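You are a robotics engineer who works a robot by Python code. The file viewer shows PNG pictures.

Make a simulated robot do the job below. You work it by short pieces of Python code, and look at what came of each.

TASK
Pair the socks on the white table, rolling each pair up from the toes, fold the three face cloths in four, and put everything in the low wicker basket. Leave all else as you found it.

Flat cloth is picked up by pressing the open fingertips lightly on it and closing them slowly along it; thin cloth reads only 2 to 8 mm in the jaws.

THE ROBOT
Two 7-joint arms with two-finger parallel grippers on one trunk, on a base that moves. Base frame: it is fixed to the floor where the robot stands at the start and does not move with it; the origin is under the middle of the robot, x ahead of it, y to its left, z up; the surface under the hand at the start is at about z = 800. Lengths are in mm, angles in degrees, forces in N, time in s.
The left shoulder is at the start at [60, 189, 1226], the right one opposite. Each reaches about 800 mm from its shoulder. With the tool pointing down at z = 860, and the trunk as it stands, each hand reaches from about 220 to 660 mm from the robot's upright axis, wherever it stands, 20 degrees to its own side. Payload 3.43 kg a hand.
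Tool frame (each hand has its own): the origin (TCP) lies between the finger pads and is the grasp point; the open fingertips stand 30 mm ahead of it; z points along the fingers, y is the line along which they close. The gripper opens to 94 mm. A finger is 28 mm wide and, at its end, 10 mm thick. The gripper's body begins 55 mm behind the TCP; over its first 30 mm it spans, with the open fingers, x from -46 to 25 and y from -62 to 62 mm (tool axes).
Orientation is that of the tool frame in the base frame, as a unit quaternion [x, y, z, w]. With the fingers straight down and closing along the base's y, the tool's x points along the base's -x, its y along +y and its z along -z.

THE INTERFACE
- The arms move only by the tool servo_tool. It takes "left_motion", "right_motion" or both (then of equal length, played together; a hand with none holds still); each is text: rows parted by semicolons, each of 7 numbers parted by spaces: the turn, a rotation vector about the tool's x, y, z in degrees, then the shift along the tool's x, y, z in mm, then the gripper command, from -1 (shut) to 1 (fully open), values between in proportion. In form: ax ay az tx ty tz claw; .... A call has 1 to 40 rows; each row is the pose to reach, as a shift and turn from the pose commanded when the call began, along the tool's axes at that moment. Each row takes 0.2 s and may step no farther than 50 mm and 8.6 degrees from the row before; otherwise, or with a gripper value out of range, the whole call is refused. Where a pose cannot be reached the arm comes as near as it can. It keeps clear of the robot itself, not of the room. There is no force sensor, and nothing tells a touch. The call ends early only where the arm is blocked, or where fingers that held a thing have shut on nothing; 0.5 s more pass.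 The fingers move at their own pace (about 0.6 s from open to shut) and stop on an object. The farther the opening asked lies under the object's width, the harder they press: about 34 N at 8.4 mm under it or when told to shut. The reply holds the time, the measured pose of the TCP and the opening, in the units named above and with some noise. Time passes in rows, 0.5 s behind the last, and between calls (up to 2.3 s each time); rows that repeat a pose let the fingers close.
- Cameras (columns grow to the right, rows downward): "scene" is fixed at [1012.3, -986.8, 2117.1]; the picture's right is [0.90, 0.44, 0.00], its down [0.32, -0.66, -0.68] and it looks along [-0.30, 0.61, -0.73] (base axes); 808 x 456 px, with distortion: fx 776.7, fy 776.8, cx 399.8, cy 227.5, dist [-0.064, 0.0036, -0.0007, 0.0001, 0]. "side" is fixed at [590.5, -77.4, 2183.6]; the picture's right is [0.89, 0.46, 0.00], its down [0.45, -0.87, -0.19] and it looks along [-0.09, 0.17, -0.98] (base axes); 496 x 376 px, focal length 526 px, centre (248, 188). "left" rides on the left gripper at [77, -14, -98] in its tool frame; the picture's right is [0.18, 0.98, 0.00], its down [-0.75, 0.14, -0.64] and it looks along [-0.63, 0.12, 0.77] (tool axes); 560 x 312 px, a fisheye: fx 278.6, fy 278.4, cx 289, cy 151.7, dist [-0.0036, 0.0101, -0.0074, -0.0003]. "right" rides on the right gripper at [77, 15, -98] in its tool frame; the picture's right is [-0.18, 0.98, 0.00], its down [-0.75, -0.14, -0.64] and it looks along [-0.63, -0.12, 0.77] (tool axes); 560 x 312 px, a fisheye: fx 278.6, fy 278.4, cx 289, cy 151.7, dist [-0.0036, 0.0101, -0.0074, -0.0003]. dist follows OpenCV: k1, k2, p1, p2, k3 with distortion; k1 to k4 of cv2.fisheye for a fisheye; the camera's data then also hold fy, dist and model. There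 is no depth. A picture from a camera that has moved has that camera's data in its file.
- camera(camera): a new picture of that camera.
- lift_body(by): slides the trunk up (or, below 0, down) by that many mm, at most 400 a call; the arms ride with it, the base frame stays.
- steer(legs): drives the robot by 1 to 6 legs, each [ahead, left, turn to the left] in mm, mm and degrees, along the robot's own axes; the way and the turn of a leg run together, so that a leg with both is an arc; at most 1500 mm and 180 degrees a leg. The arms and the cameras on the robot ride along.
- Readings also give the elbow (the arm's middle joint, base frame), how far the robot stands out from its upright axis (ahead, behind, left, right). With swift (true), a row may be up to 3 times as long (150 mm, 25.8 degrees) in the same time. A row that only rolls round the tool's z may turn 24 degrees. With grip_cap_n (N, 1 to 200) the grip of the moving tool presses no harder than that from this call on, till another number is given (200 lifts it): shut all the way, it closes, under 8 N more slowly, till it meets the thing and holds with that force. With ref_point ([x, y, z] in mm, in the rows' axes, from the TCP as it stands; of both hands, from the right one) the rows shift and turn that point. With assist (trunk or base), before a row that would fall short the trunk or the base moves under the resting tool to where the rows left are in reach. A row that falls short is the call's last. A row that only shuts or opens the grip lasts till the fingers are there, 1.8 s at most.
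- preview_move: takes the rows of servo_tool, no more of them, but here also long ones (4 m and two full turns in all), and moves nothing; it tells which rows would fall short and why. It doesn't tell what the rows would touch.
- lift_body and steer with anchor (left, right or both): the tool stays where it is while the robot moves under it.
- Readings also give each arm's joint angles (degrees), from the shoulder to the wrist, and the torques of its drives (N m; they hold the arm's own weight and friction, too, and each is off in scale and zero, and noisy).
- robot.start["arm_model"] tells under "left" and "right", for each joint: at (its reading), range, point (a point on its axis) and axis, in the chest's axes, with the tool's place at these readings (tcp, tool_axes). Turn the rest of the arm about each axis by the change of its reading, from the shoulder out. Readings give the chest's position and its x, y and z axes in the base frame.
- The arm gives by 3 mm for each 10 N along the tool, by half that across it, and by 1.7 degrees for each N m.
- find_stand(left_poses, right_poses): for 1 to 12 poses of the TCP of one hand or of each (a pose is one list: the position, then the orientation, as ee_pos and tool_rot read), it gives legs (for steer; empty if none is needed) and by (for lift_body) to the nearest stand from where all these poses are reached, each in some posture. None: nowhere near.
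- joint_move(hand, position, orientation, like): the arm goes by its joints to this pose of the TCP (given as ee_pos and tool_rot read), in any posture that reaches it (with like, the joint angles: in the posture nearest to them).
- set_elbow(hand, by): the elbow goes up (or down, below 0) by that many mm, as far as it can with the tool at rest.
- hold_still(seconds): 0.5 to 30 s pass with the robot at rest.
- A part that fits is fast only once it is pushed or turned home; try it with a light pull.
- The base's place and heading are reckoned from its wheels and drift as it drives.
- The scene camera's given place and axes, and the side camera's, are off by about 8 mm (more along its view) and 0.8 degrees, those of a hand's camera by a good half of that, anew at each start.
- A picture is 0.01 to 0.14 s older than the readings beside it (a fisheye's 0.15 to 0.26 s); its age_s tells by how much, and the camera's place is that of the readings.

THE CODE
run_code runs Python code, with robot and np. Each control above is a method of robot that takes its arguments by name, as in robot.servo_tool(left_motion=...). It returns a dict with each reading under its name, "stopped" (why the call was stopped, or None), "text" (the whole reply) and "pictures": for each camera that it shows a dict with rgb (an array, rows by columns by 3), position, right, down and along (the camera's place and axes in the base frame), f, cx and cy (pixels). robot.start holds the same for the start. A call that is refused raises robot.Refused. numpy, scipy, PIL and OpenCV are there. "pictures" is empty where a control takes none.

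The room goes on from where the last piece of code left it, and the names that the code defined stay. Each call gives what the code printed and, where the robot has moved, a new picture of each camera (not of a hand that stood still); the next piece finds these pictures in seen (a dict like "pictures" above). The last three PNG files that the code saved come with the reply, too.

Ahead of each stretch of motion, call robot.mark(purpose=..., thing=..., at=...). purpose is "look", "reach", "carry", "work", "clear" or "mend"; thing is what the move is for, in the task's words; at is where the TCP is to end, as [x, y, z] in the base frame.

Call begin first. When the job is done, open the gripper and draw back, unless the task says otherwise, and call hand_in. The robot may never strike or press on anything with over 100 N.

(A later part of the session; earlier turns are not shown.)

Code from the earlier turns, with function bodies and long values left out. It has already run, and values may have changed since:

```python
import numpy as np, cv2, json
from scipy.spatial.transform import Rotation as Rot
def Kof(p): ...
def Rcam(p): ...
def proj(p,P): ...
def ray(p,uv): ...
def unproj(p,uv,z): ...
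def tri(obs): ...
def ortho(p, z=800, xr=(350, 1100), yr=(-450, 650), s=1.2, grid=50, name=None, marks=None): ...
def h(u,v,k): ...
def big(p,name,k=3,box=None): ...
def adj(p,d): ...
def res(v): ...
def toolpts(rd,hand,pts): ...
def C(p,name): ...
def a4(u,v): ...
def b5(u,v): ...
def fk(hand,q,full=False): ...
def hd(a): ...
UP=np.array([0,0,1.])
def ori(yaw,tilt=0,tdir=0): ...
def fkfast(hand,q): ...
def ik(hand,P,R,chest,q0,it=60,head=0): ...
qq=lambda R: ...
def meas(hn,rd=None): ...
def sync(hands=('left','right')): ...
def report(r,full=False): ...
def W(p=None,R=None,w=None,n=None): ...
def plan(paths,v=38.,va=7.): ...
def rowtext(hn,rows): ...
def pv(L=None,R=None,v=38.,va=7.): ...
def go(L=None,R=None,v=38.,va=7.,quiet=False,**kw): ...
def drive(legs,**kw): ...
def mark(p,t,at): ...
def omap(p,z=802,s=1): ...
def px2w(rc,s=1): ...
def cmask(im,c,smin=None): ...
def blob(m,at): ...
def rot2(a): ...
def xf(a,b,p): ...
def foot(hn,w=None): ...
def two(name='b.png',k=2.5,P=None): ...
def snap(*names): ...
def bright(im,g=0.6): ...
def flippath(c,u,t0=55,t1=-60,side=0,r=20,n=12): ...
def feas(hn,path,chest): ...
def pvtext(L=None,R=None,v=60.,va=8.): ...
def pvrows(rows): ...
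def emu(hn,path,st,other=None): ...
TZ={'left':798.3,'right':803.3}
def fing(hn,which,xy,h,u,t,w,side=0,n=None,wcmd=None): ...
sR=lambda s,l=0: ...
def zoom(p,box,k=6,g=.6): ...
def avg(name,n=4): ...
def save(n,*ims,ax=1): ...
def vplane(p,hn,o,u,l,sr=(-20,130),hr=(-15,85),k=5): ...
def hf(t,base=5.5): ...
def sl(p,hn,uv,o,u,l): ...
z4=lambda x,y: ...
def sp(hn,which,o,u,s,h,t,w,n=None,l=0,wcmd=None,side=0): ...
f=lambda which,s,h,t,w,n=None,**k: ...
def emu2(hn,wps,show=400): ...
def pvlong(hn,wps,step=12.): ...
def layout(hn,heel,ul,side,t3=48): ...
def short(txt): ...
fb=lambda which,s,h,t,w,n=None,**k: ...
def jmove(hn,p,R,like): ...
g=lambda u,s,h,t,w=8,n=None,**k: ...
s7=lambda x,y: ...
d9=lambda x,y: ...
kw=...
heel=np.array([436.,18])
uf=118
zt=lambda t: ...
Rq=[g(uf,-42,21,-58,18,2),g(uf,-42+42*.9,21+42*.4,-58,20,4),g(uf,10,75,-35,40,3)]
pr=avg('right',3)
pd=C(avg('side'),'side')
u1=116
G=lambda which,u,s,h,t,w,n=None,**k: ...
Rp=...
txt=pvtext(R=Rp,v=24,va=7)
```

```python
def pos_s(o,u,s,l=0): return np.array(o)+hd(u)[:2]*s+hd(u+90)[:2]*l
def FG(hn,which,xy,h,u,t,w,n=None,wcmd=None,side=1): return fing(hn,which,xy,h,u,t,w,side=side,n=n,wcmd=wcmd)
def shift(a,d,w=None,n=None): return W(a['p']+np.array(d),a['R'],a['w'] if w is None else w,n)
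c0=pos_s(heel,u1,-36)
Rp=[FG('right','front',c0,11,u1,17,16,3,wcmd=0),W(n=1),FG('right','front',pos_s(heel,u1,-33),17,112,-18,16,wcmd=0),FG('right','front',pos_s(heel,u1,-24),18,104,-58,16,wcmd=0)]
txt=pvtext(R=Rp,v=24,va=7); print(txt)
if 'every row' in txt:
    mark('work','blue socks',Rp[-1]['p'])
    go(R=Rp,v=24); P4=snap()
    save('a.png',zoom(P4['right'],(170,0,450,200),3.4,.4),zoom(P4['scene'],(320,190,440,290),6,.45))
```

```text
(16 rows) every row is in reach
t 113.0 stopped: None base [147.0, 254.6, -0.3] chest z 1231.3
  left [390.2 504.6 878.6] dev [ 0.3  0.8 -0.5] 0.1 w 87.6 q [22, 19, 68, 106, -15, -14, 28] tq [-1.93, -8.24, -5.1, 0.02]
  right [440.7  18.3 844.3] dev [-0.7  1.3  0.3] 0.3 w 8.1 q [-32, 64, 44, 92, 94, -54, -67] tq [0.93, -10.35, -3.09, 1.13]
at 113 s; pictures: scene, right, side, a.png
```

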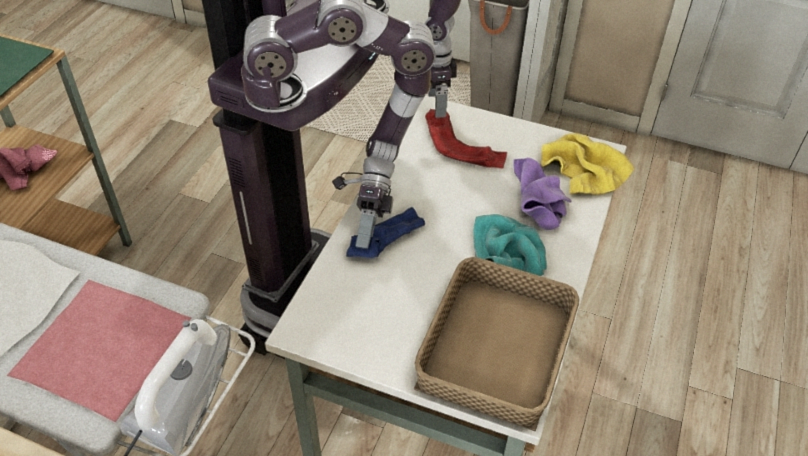

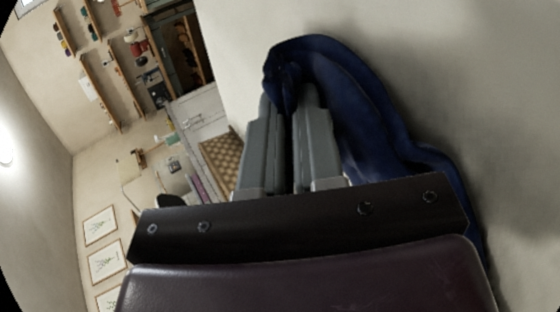

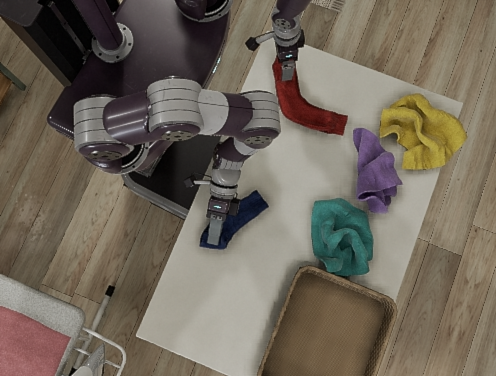

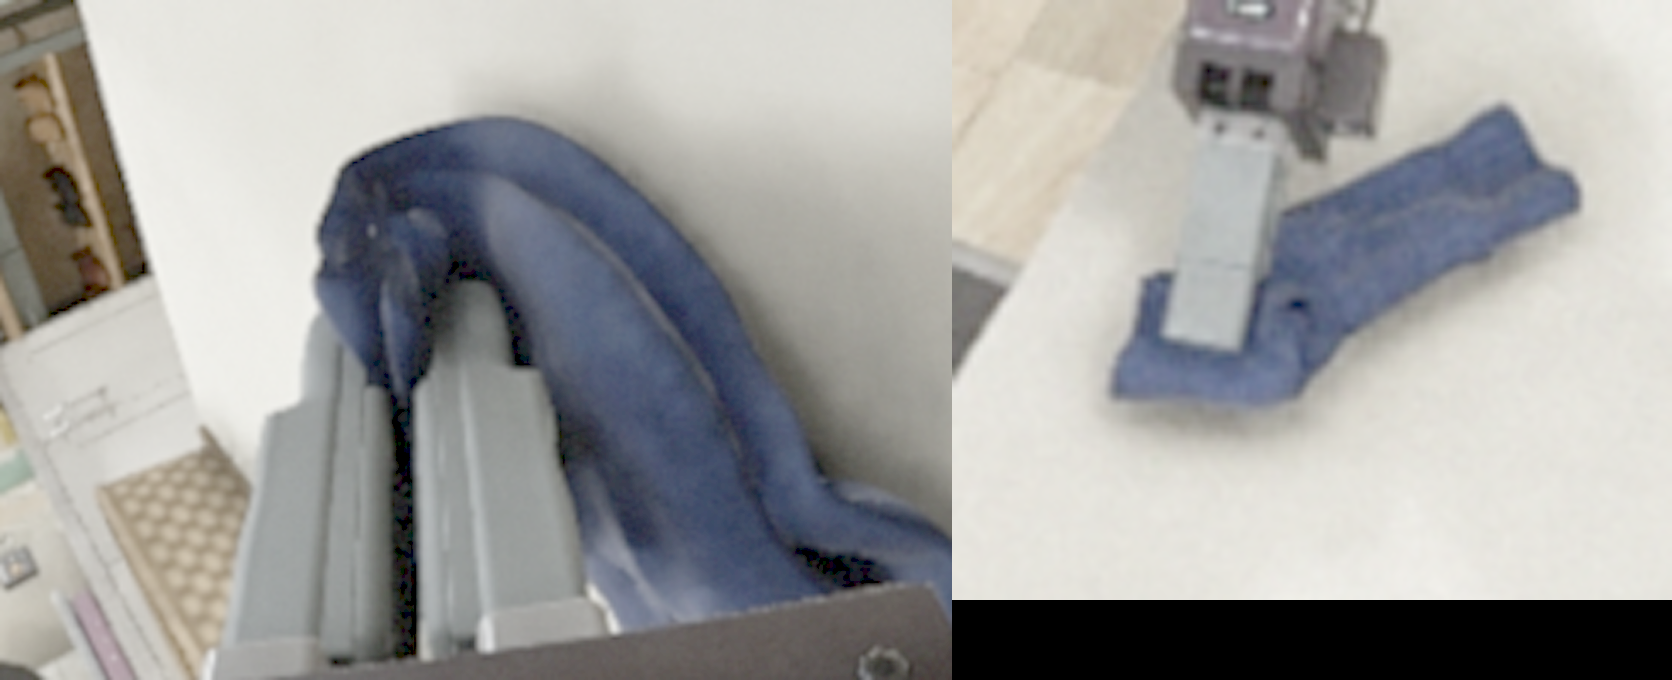

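```python
c1=pos_s(heel,u1,-24)+hd(90)[:2]*10; u2=96
a1=FG('right','front',c1,17,u2,-60,8,2,wcmd=0); a2=FG('right','front',c1,17,u2,-60,19,2)
Rp=[a1,a2,shift(a2,-hd(u2+90)*56+UP*2,n=4),FG('right','mid',pos_s(c1,u2,0,-45),75,u2,-38,45,3)]
txt=pvtext(R=Rp,v=24,va=7); print(txt)
if 'every row' in txt:
    mark('clear','blue socks',Rp[-1]['p'])
    go(R=Rp,v=24); P4=snap()
    save('a.png',zoom(P4['right'],(170,0,450,200),3.4,.4),zoom(P4['scene'],(320,190,440,290),6,.45))
    save('b.png',bright(ortho(C(P4['side'],'side'),z=815,**kw),.45),bright(ortho(C(P4['scene'],'scene'),z=815,**kw),.45))
```

```text
(12 rows) every row is in reach
t 116.4 stopped: None base [147.0, 254.7, -0.3] chest z 1231.3
  left [390.3 504.3 878.7] dev [ 0.4  0.5 -0.4] 0.1 w 87.6 q [22, 19, 68, 106, -16, -14, 28] tq [-1.29, -8.78, -4.56, 0.54]
  right [489.2  31.1 901.3] dev [-0.1  1.6 -0.6] 0.3 w 44.4 q [-18, 44, 37, 104, 96, -37, -82] tq [0.18, -10.99, -5.05, -0.38]
at 116 s; pictures: scene, right, side, a.png, b.png
```

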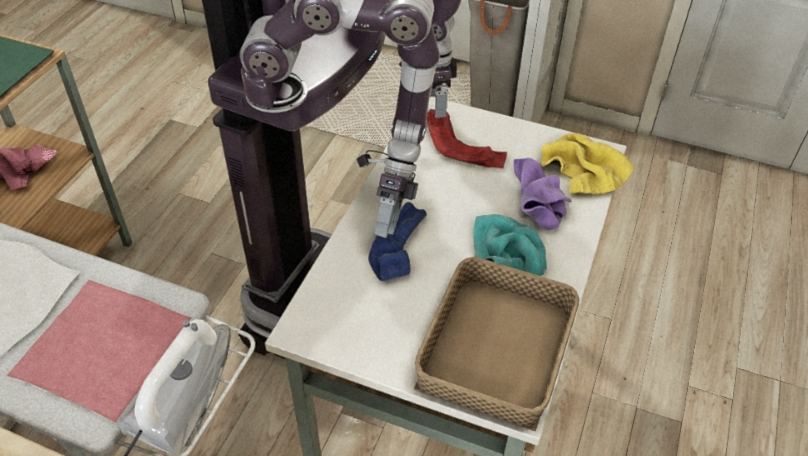

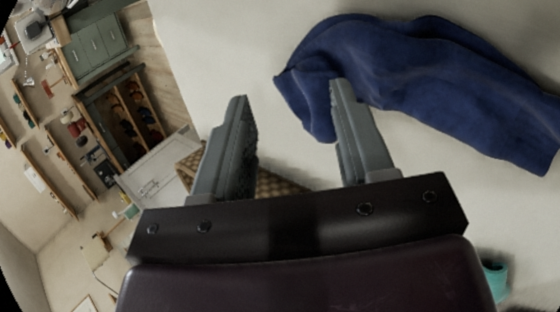

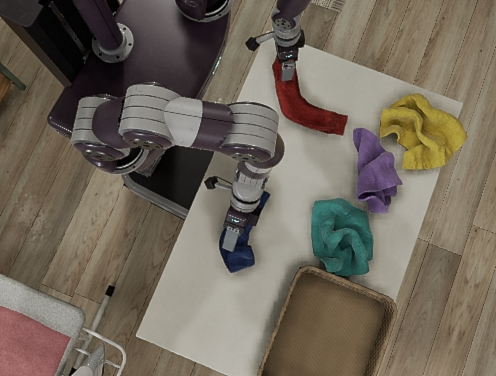

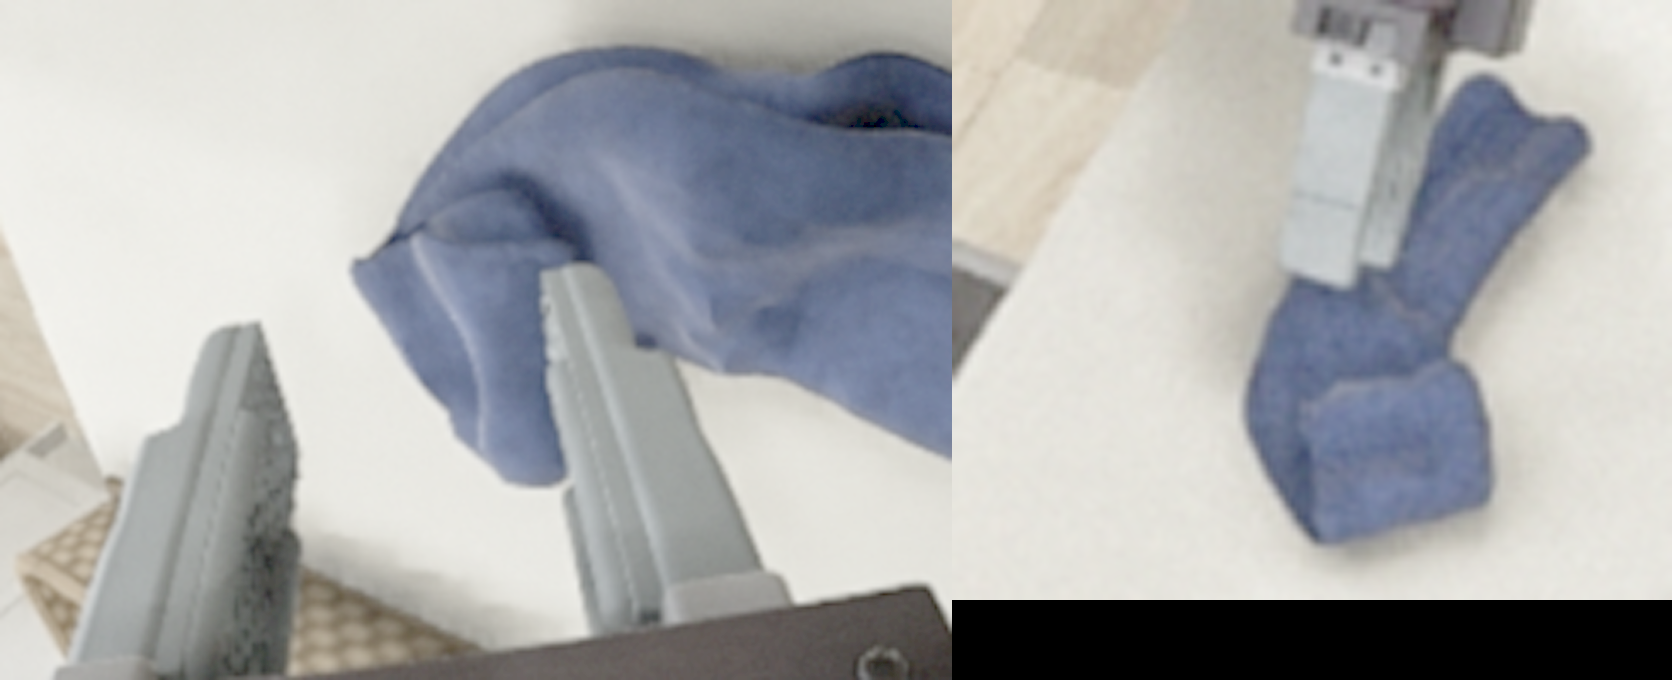

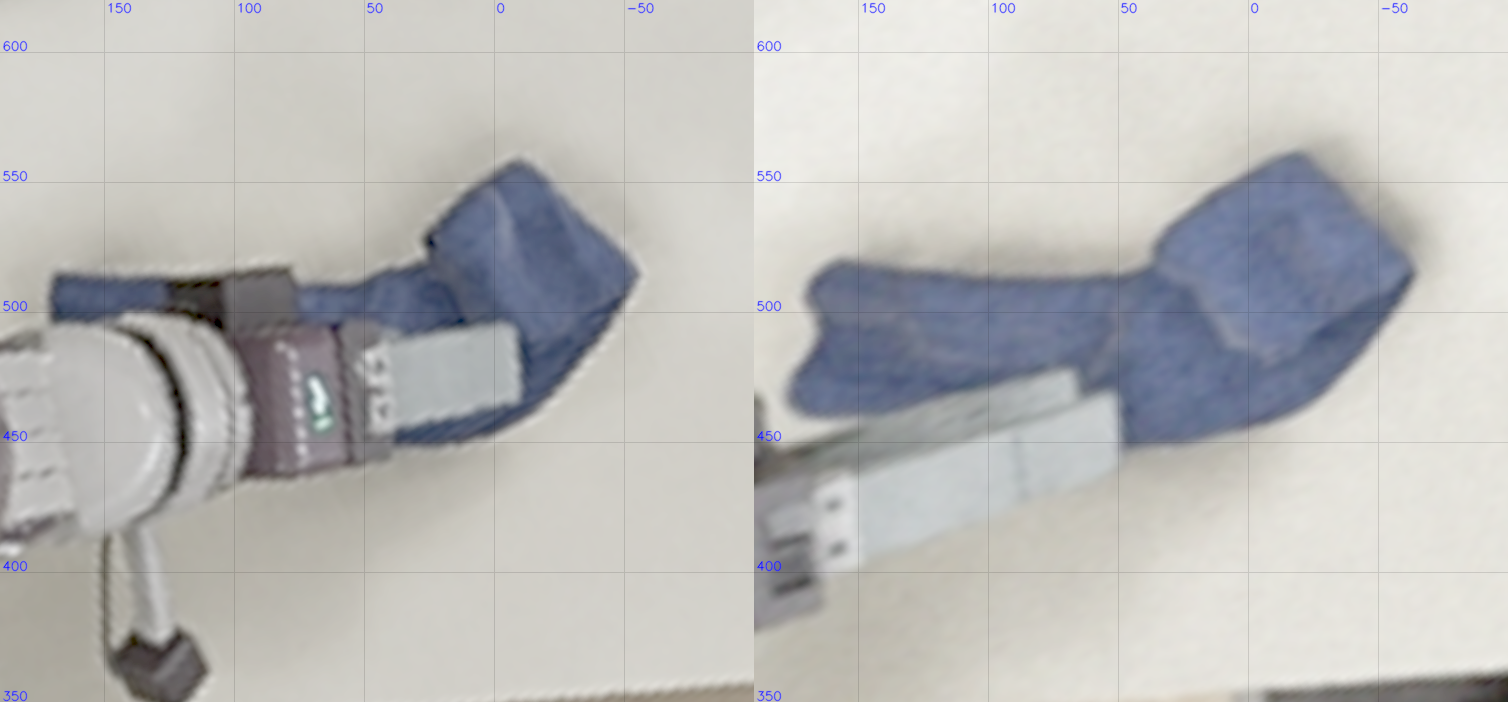

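```python
rb=np.array([543.,-31]); u3=133
Rp=[FG('right','mid',pos_s(rb,u3,25),66,u3-12,-12,34),FG('right','rear',pos_s(rb,u3,-8),36,u3,14,32,3)]
txt=pvtext(R=Rp,v=24,va=7); print(txt)
def views(hn,o,u,cs=True,xr=(400,620),yr=(-100,190),z=815):
    P=snap('scene','side',hn); k=dict(xr=xr,yr=yr,s=2.4); mk=foot(hn)
    zz=z+(TZ[hn]-799)
    save('a.png',zoom(P[hn],(130,0,470,200),2.7,.45),bright(ortho(P[hn],z=zz,marks=mk,**k),.45))
    if cs: save('b.png',bright(ortho(C(P['side'],'side'),z=z,marks=mk,**k),.45),bright(ortho(C(P['scene'],'scene'),z=z,marks=mk,**k),.45))
    return P
if 'every row' in txt:
    mark('reach','blue socks',Rp[-1]['p'])
    go(R=Rp,v=24); P4=views('right',rb,u3,z=808)
```

```text
(11 rows) right hand would fall short: row 9, 10, 11 (row 9: the arm can't take that pose from this posture; short by 9.0 mm and 6.0 degrees; another posture of the arm reaches the last pose; with assist the robot looks for a place from which the rows are in reach)
at 116 s; pictures: scene, side
```

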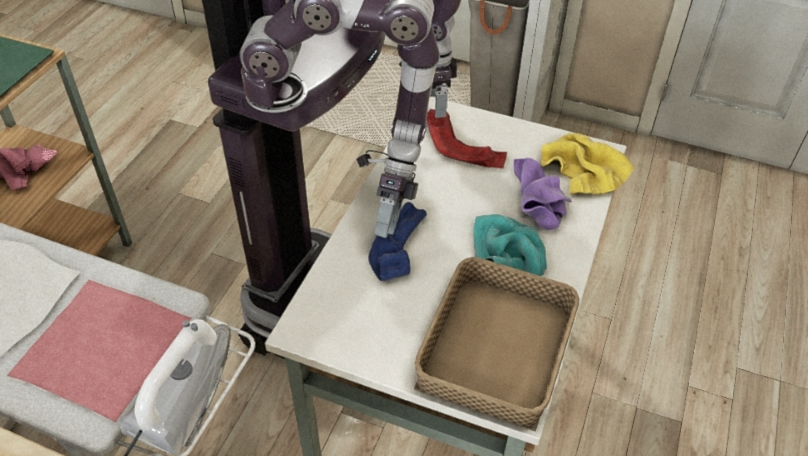

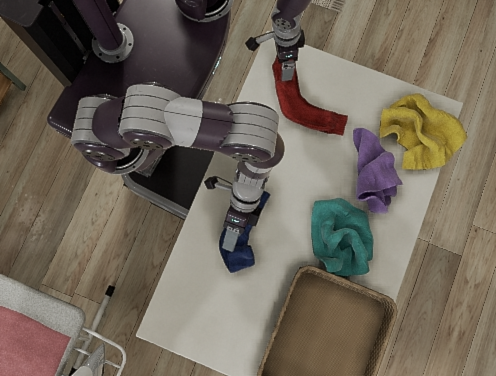

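```python
def oriL(u,t,lean,hdg,side=1): return Rot.from_rotvec(np.cross(-UP,hd(hdg))*np.radians(lean))*ori(u+90+180*side,t,u)
endp=FG('right','mid',(494,48),42,92,-52,8)
tail=[FG('right','rear',pos_s(rb,u3,-8),36,u3,14,32,3),FG('right','rear',pos_s(rb,u3,-4),2,u3,18,30,3)]
m=FG('right','mid',pos_s(rb,u3,25),66,u3-12,-12,34)
for lean in(8,14,20):
    mid=W(m['p'],oriL(u3-12,-5,lean,-15),34)
    for l2 in(0,10):
        top=FG('right','mid',(508,10),68,112,-12,8); top['R']=oriL(112,-12,l2,-15)
        print(lean,l2,pvtext(R=[mid]+tail+[top,endp],v=30,va=7.5)[:200])
```

```text
8 0 (24 rows) every row is in reach
8 10 (25 rows) every row is in reach
14 0 (24 rows) every row is in reach
14 10 (25 rows) every row is in reach
20 0 (25 rows) right hand would fall short: row 17 (row 17: joint 5 at its end (1 is at the shoulder); short by 7.0 mm and 2.0 degrees; another posture of the arm reaches the last pose; with assist the rob
20 10 (26 rows) every row is in reach
at 116 s; pictures: scene, side
```

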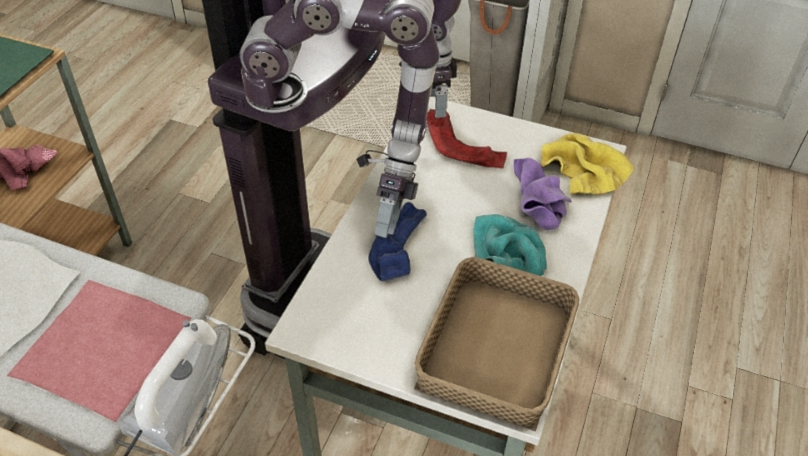

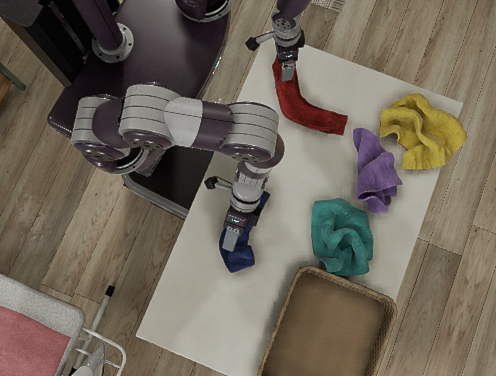

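```python
Rp=[W(m['p'],oriL(u3-12,-5,10,-15),34),tail[0]]
mark('reach','blue socks',Rp[-1]['p'])
go(R=Rp,v=24); P4=views('right',rb,u3,z=808)
```

```text
t 119.1 stopped: None base [147.0, 254.6, -0.3] chest z 1231.2
  left [390.3 503.1 879. ] dev [ 0.4 -0.7 -0.1] 0.0 w 87.6 q [22, 18, 69, 106, -16, -14, 28] tq [-1.51, -8.52, -4.8, 0.26]
  right [542.8 -31.2 871.3] dev [-0.  -0.4 -1. ] 0.4 w 33.3 q [20, 51, 30, 83, 13, 29, -76] tq [0.67, -14.1, -6.59, -1.94]
at 119 s; pictures: scene, right, side, a.png, b.png
```

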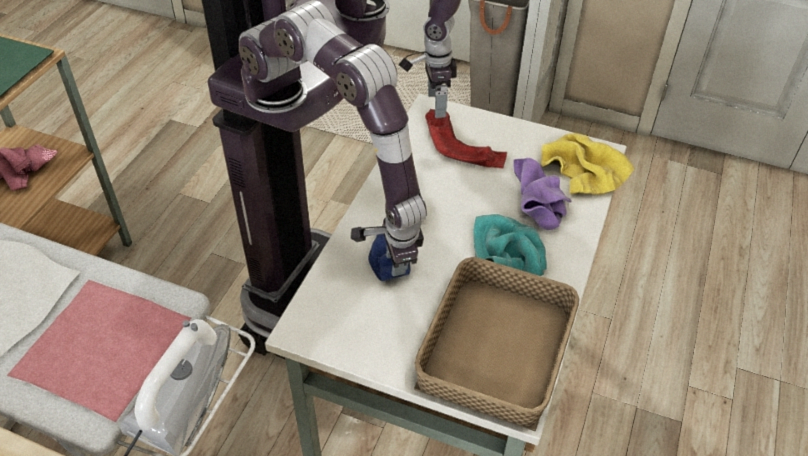

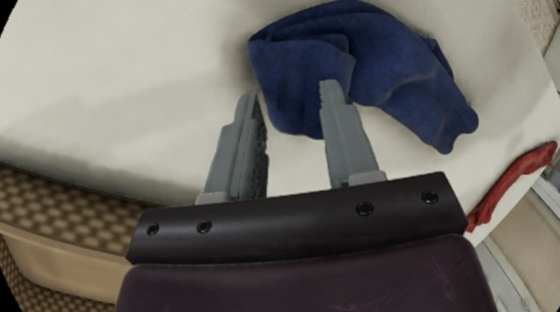

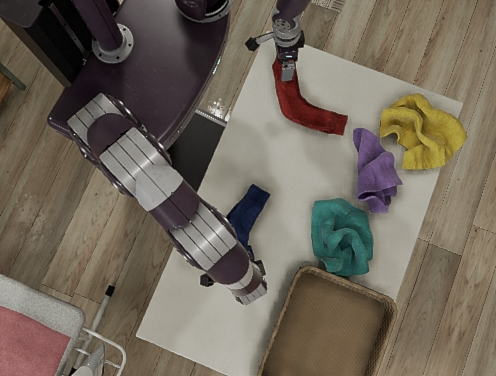

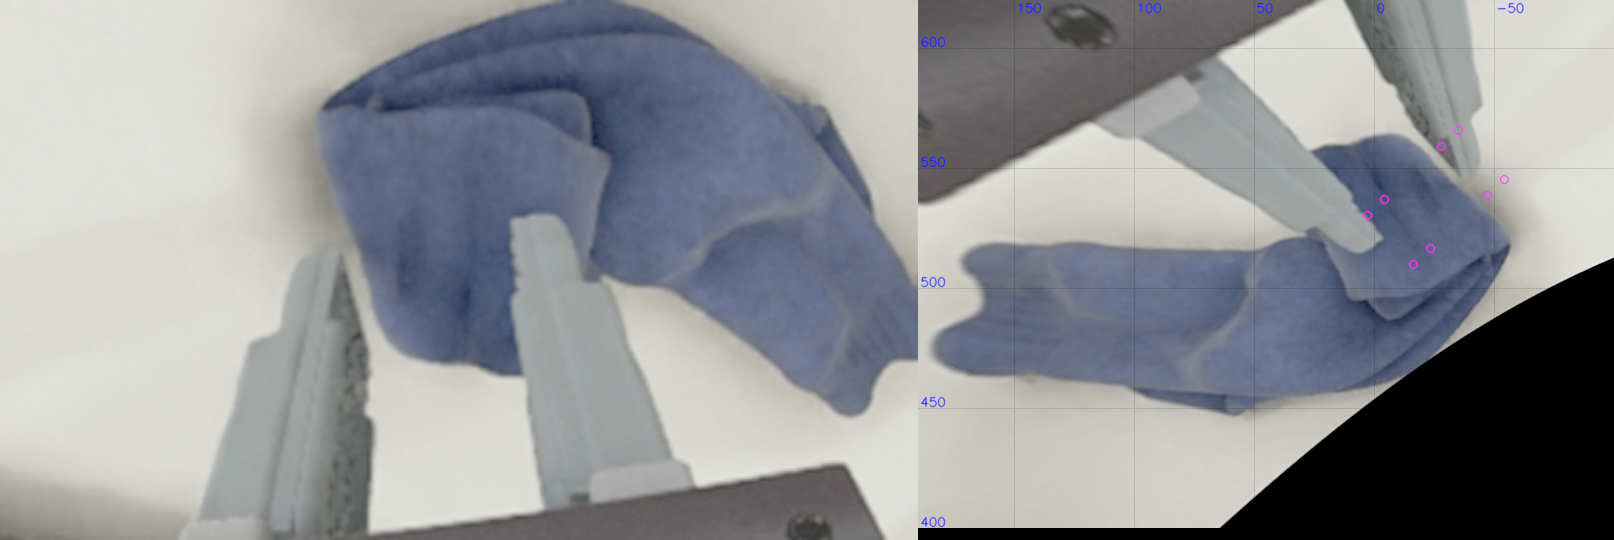

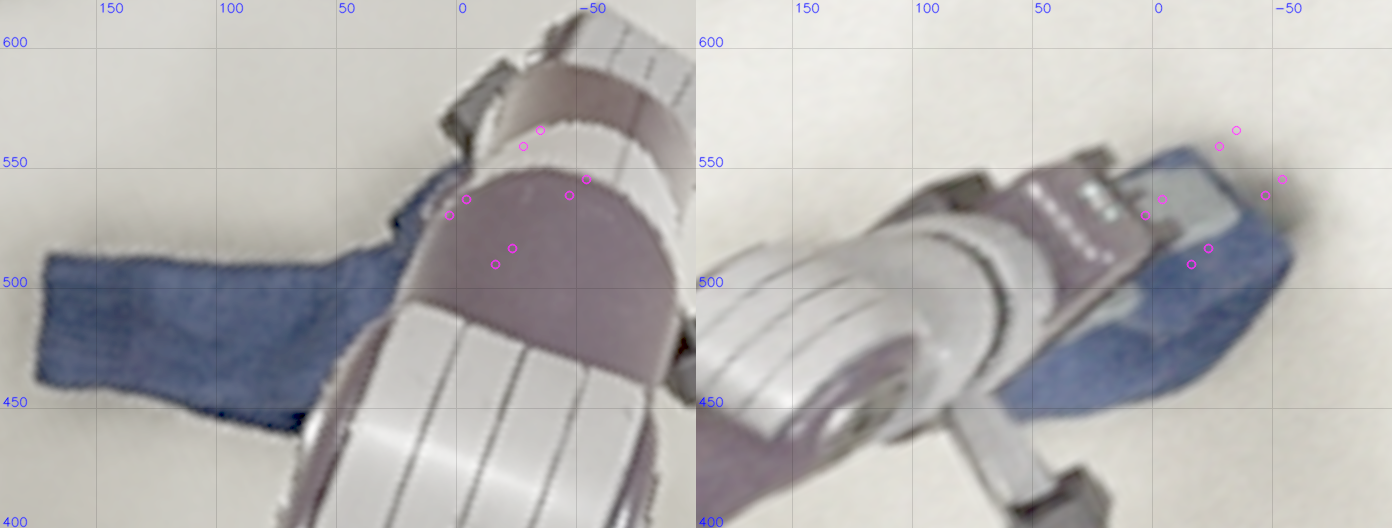

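```python
rb=np.array([540.,-35])
Rp=[FG('right','front',pos_s(rb,u3,27),11,u3,17,33,4),FG('right','front',pos_s(rb,u3,27),7,u3,19,18,3),FG('right','front',pos_s(rb,u3,27),5,u3,20,8,2,wcmd=0),W(n=1)]
mark('work','blue socks',Rp[-2]['p'])
go(R=Rp,v=24); pa=avg('right',1)
up1=FG('right','mid',(518,-10),30,128,10,8,wcmd=0)
top=FG('right','mid',(502,14),52,112,-15,8,wcmd=0); top['R']=oriL(112,-15,5,-15)
endp=FG('right','mid',(491,42),32,91,-54,8,wcmd=0)
txt=pvtext(R=[up1,top,endp],v=24,va=7); print(txt)
if 'every row' in txt:
    go(R=[up1,top,endp],v=24); P4=snap()
    save('a.png',zoom(pa,(170,0,450,200),3,.4),zoom(P4['right'],(170,0,450,200),3,.4))
    save('b.png',zoom(P4['scene'],(330,190,450,290),7,.45))
```

```text
t 121.2 stopped: None base [147.0, 254.7, -0.3] chest z 1231.1
  left [390.  503.4 878.9] dev [ 0.1 -0.4 -0.2] 0.0 w 87.6 q [22, 19, 68, 106, -16, -14, 28] tq [-1.42, -8.79, -4.69, 0.69]
  right [531.8 -25.5 836.5] dev [0.7 0.  1.4] 0.4 w 8.7 q [21, 59, 29, 76, 15, 34, -78] tq [0.1, -11.18, -5.1, -1.16]
(14 rows) every row is in reach
t 125.0 stopped: None base [147.0, 254.7, -0.3] chest z 1231.3
  left [390.  504.3 878.6] dev [ 0.1  0.5 -0.5] 0.1 w 87.6 q [22, 19, 68, 106, -16, -14, 28] tq [-1.3, -8.29, -4.73, 0.5]
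  right [490.7  66.9 853.4] dev [0.1 0.6 0.5] 0.3 w 5.8 q [-30, 75, 12, 99, 116, -51, -84] tq [0.67, -13.04, -4.36, 0.07]
at 125 s; pictures: scene, right, side, a.png, b.png
```

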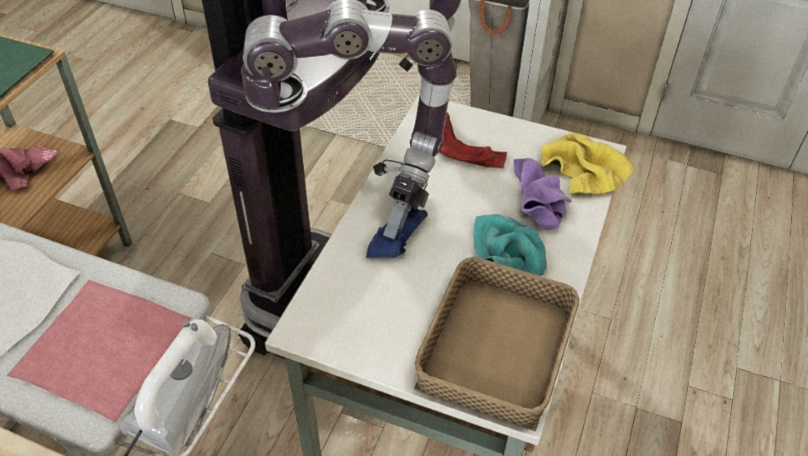

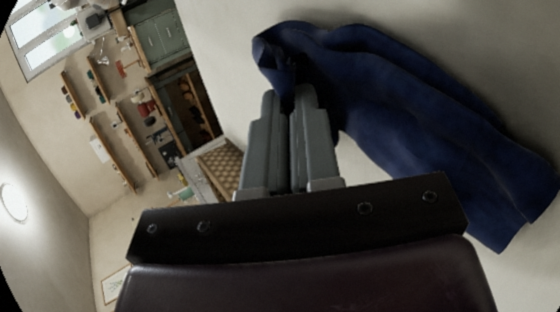

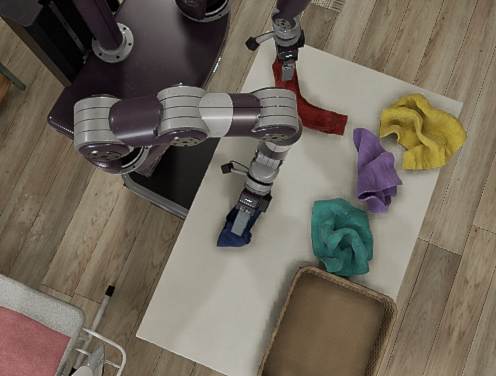

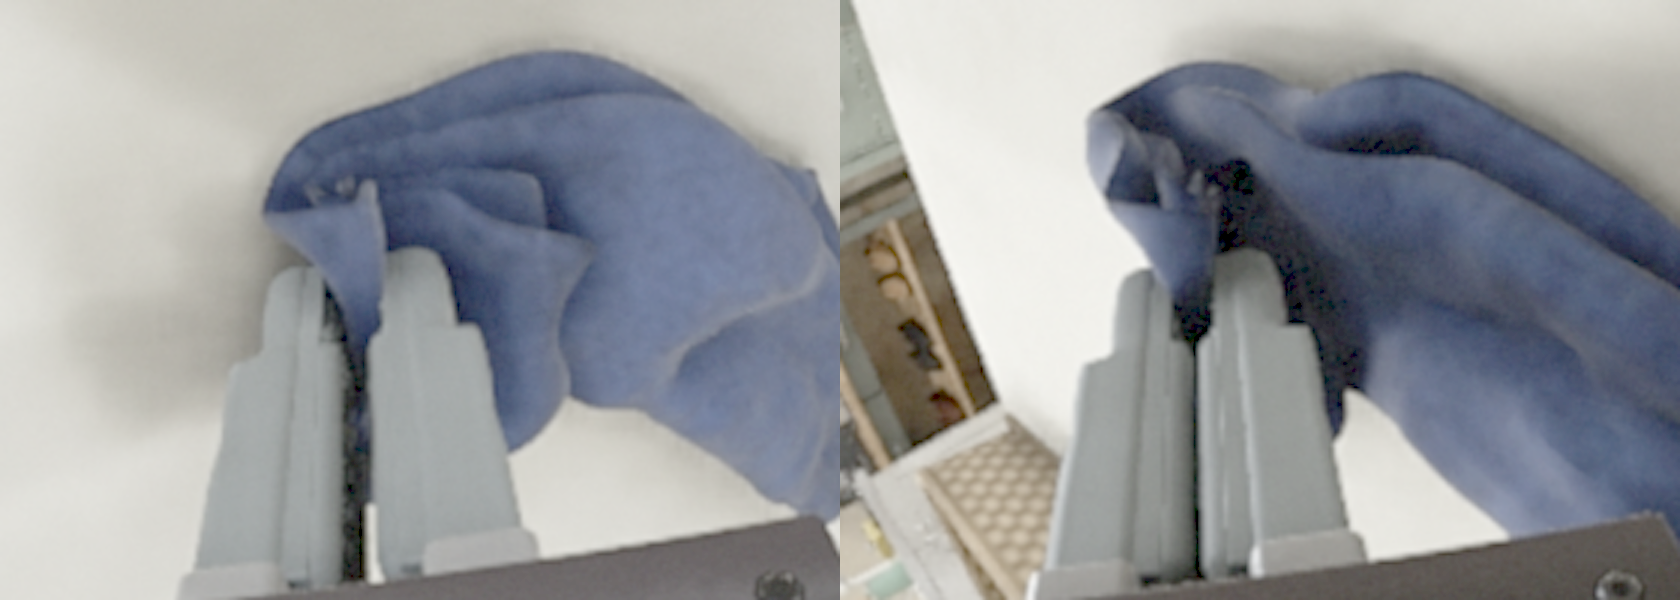

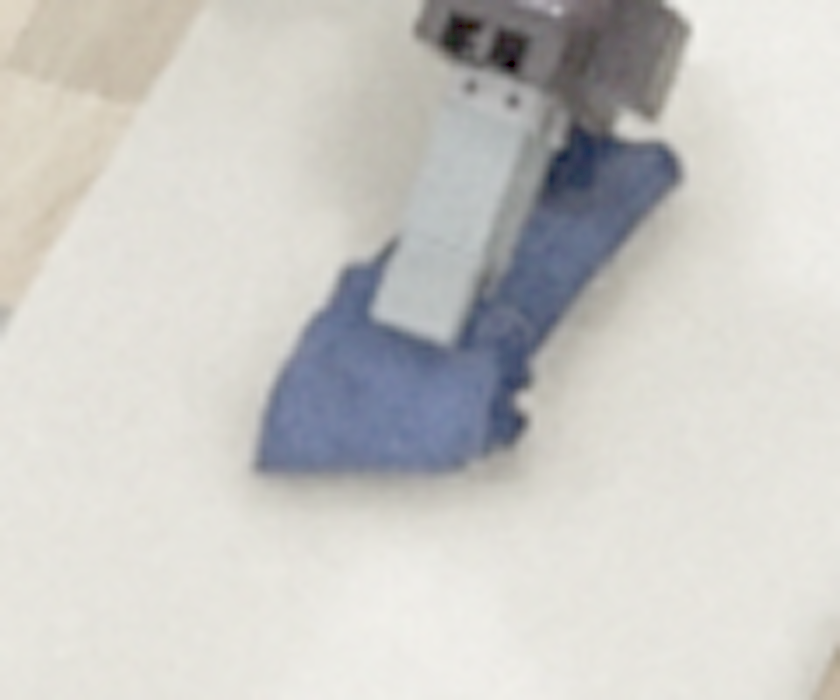

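```python
Rp=[FG('right','front',(491,54),22,91,-56,6,2,wcmd=0),FG('right','front',(491,55),21,91,-56,36,2),FG('right','front',(491,80),30,91,-50,40,3),FG('right','mid',(493,55),78,91,-30,44,3)]
txt=pvtext(R=Rp,v=24,va=7); print(txt)
if 'every row' in txt:
    mark('clear','blue socks',Rp[-1]['p'])
    go(R=Rp,v=24); P4=views('right',rb,u3,z=815); save('c.png',zoom(P4['scene'],(330,190,450,290),7,.45))
```

```text
(10 rows) every row is in reach
t 127.6 stopped: None base [147.0, 254.7, -0.3] chest z 1231.2
  left [390.1 504.2 878.6] dev [ 0.2  0.4 -0.5] 0.1 w 87.6 q [22, 19, 68, 106, -16, -14, 28] tq [-1.5, -8.7, -5.07, 0.18]
  right [492.8  70.1 907.7] dev [0.1 0.1 0.4] 0.3 w 44.1 q [-20, 52, 15, 117, 103, -29, -83] tq [0.19, -11.42, -5.28, -0.31]
at 128 s; pictures: scene, right, side, a.png, b.png, c.png
```

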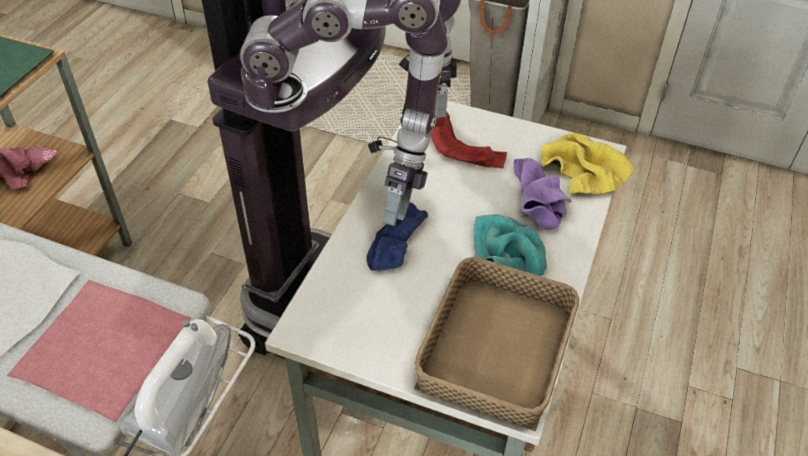

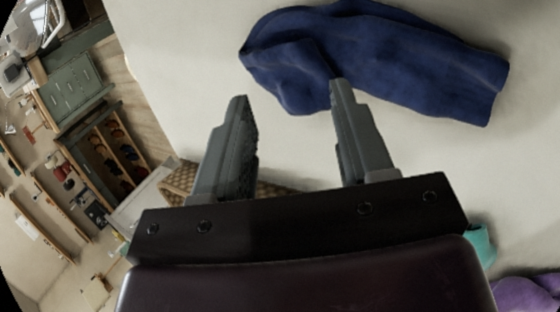

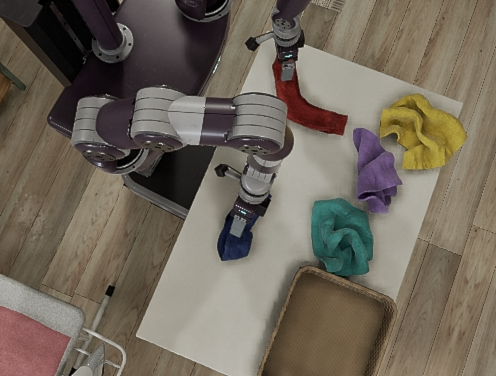

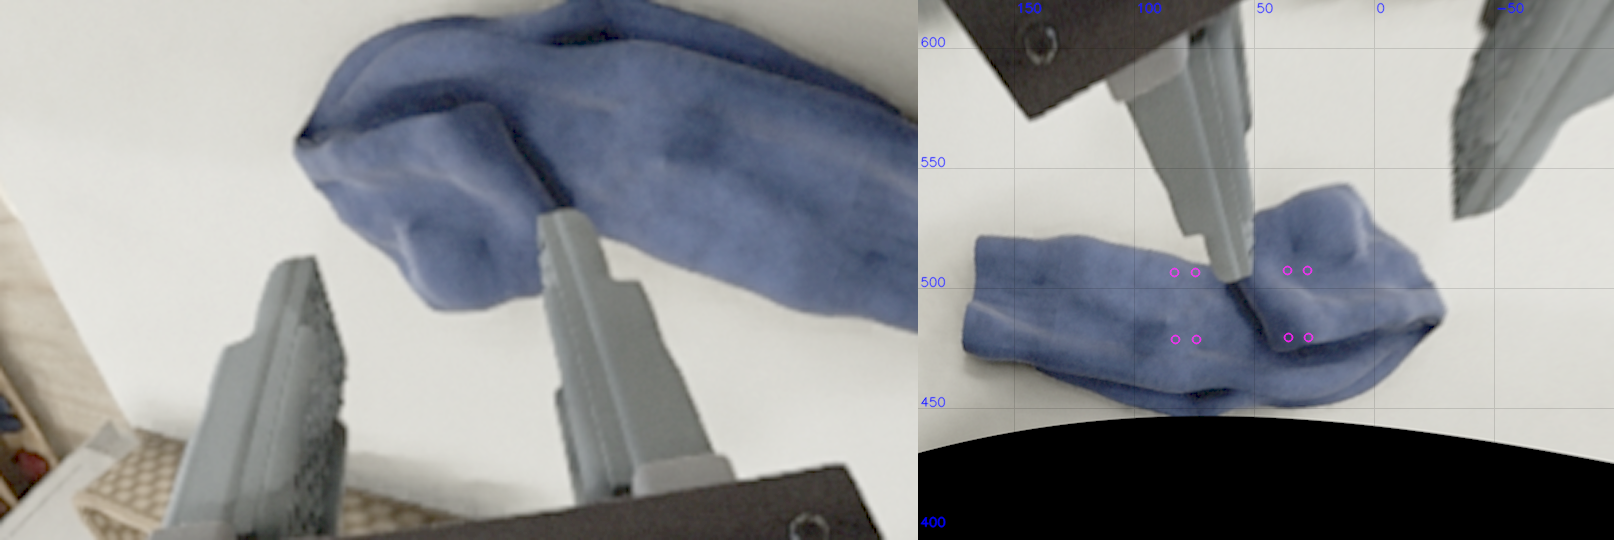

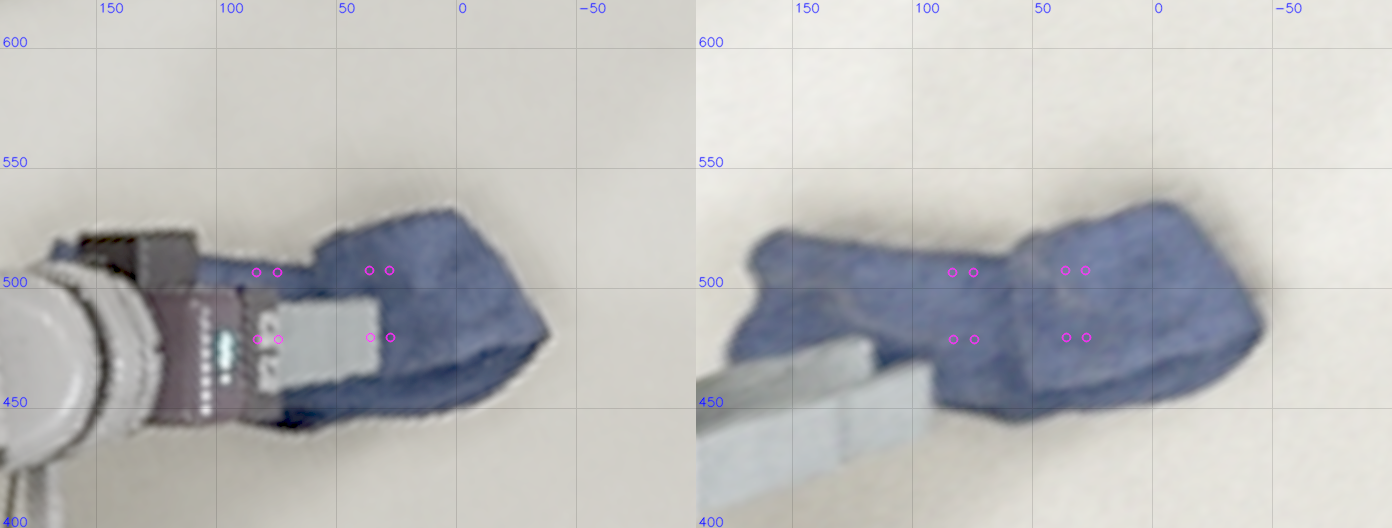

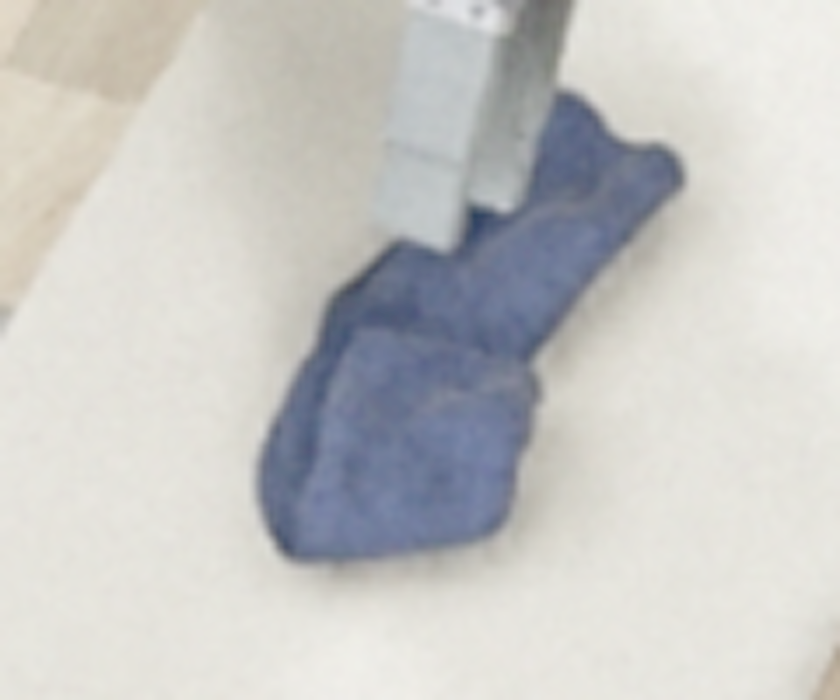

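```python
fe=np.array([500.,52])
Rp=[FG('right','front',pos_s(fe,108,14),40,108,-26,60,2),FG('right','front',pos_s(fe,108,10),16,110,-24,62,2),FG('right','front',(509,6),15,126,-20,66,5),FG('right','front',(512,2),42,130,-10,50,2)]
a=FG('right','rear',pos_s(rb,u3,-8),36,u3,14,32,3)
mid=W(Rp[-1]['p']+[6,-6,6],oriL(u3,-2,8,-15),40,2)
txt=pvtext(R=Rp+[mid,a],v=24,va=7); print(txt)
if 'every row' in txt:
    mark('mend','blue socks',Rp[-2]['p'])
    go(R=Rp+[mid,a],v=24); P4=views('right',rb,u3,z=810); save('c.png',zoom(P4['scene'],(330,190,450,290),7,.45))
```

```text
(18 rows) every row is in reach
t 134.1 stopped: None base [147.0, 254.6, -0.3] chest z 1240.7
  left [389.9 503.5 878.6] dev [ 0.  -0.3 -0.5] 0.0 w 87.6 q [22, 18, 72, 102, -16, -14, 29] tq [-1.21, -8.34, -4.71, 0.59]
  right [538.7 -33.3 873.2] dev [-1.1  1.5  0.9] 1.0 w 31.0 q [21, 74, -14, 111, -163, -22, 100] tq [0.74, -14.82, -6.13, -1.51]
at 134 s; pictures: scene, right, side, a.png, b.png, c.png
```

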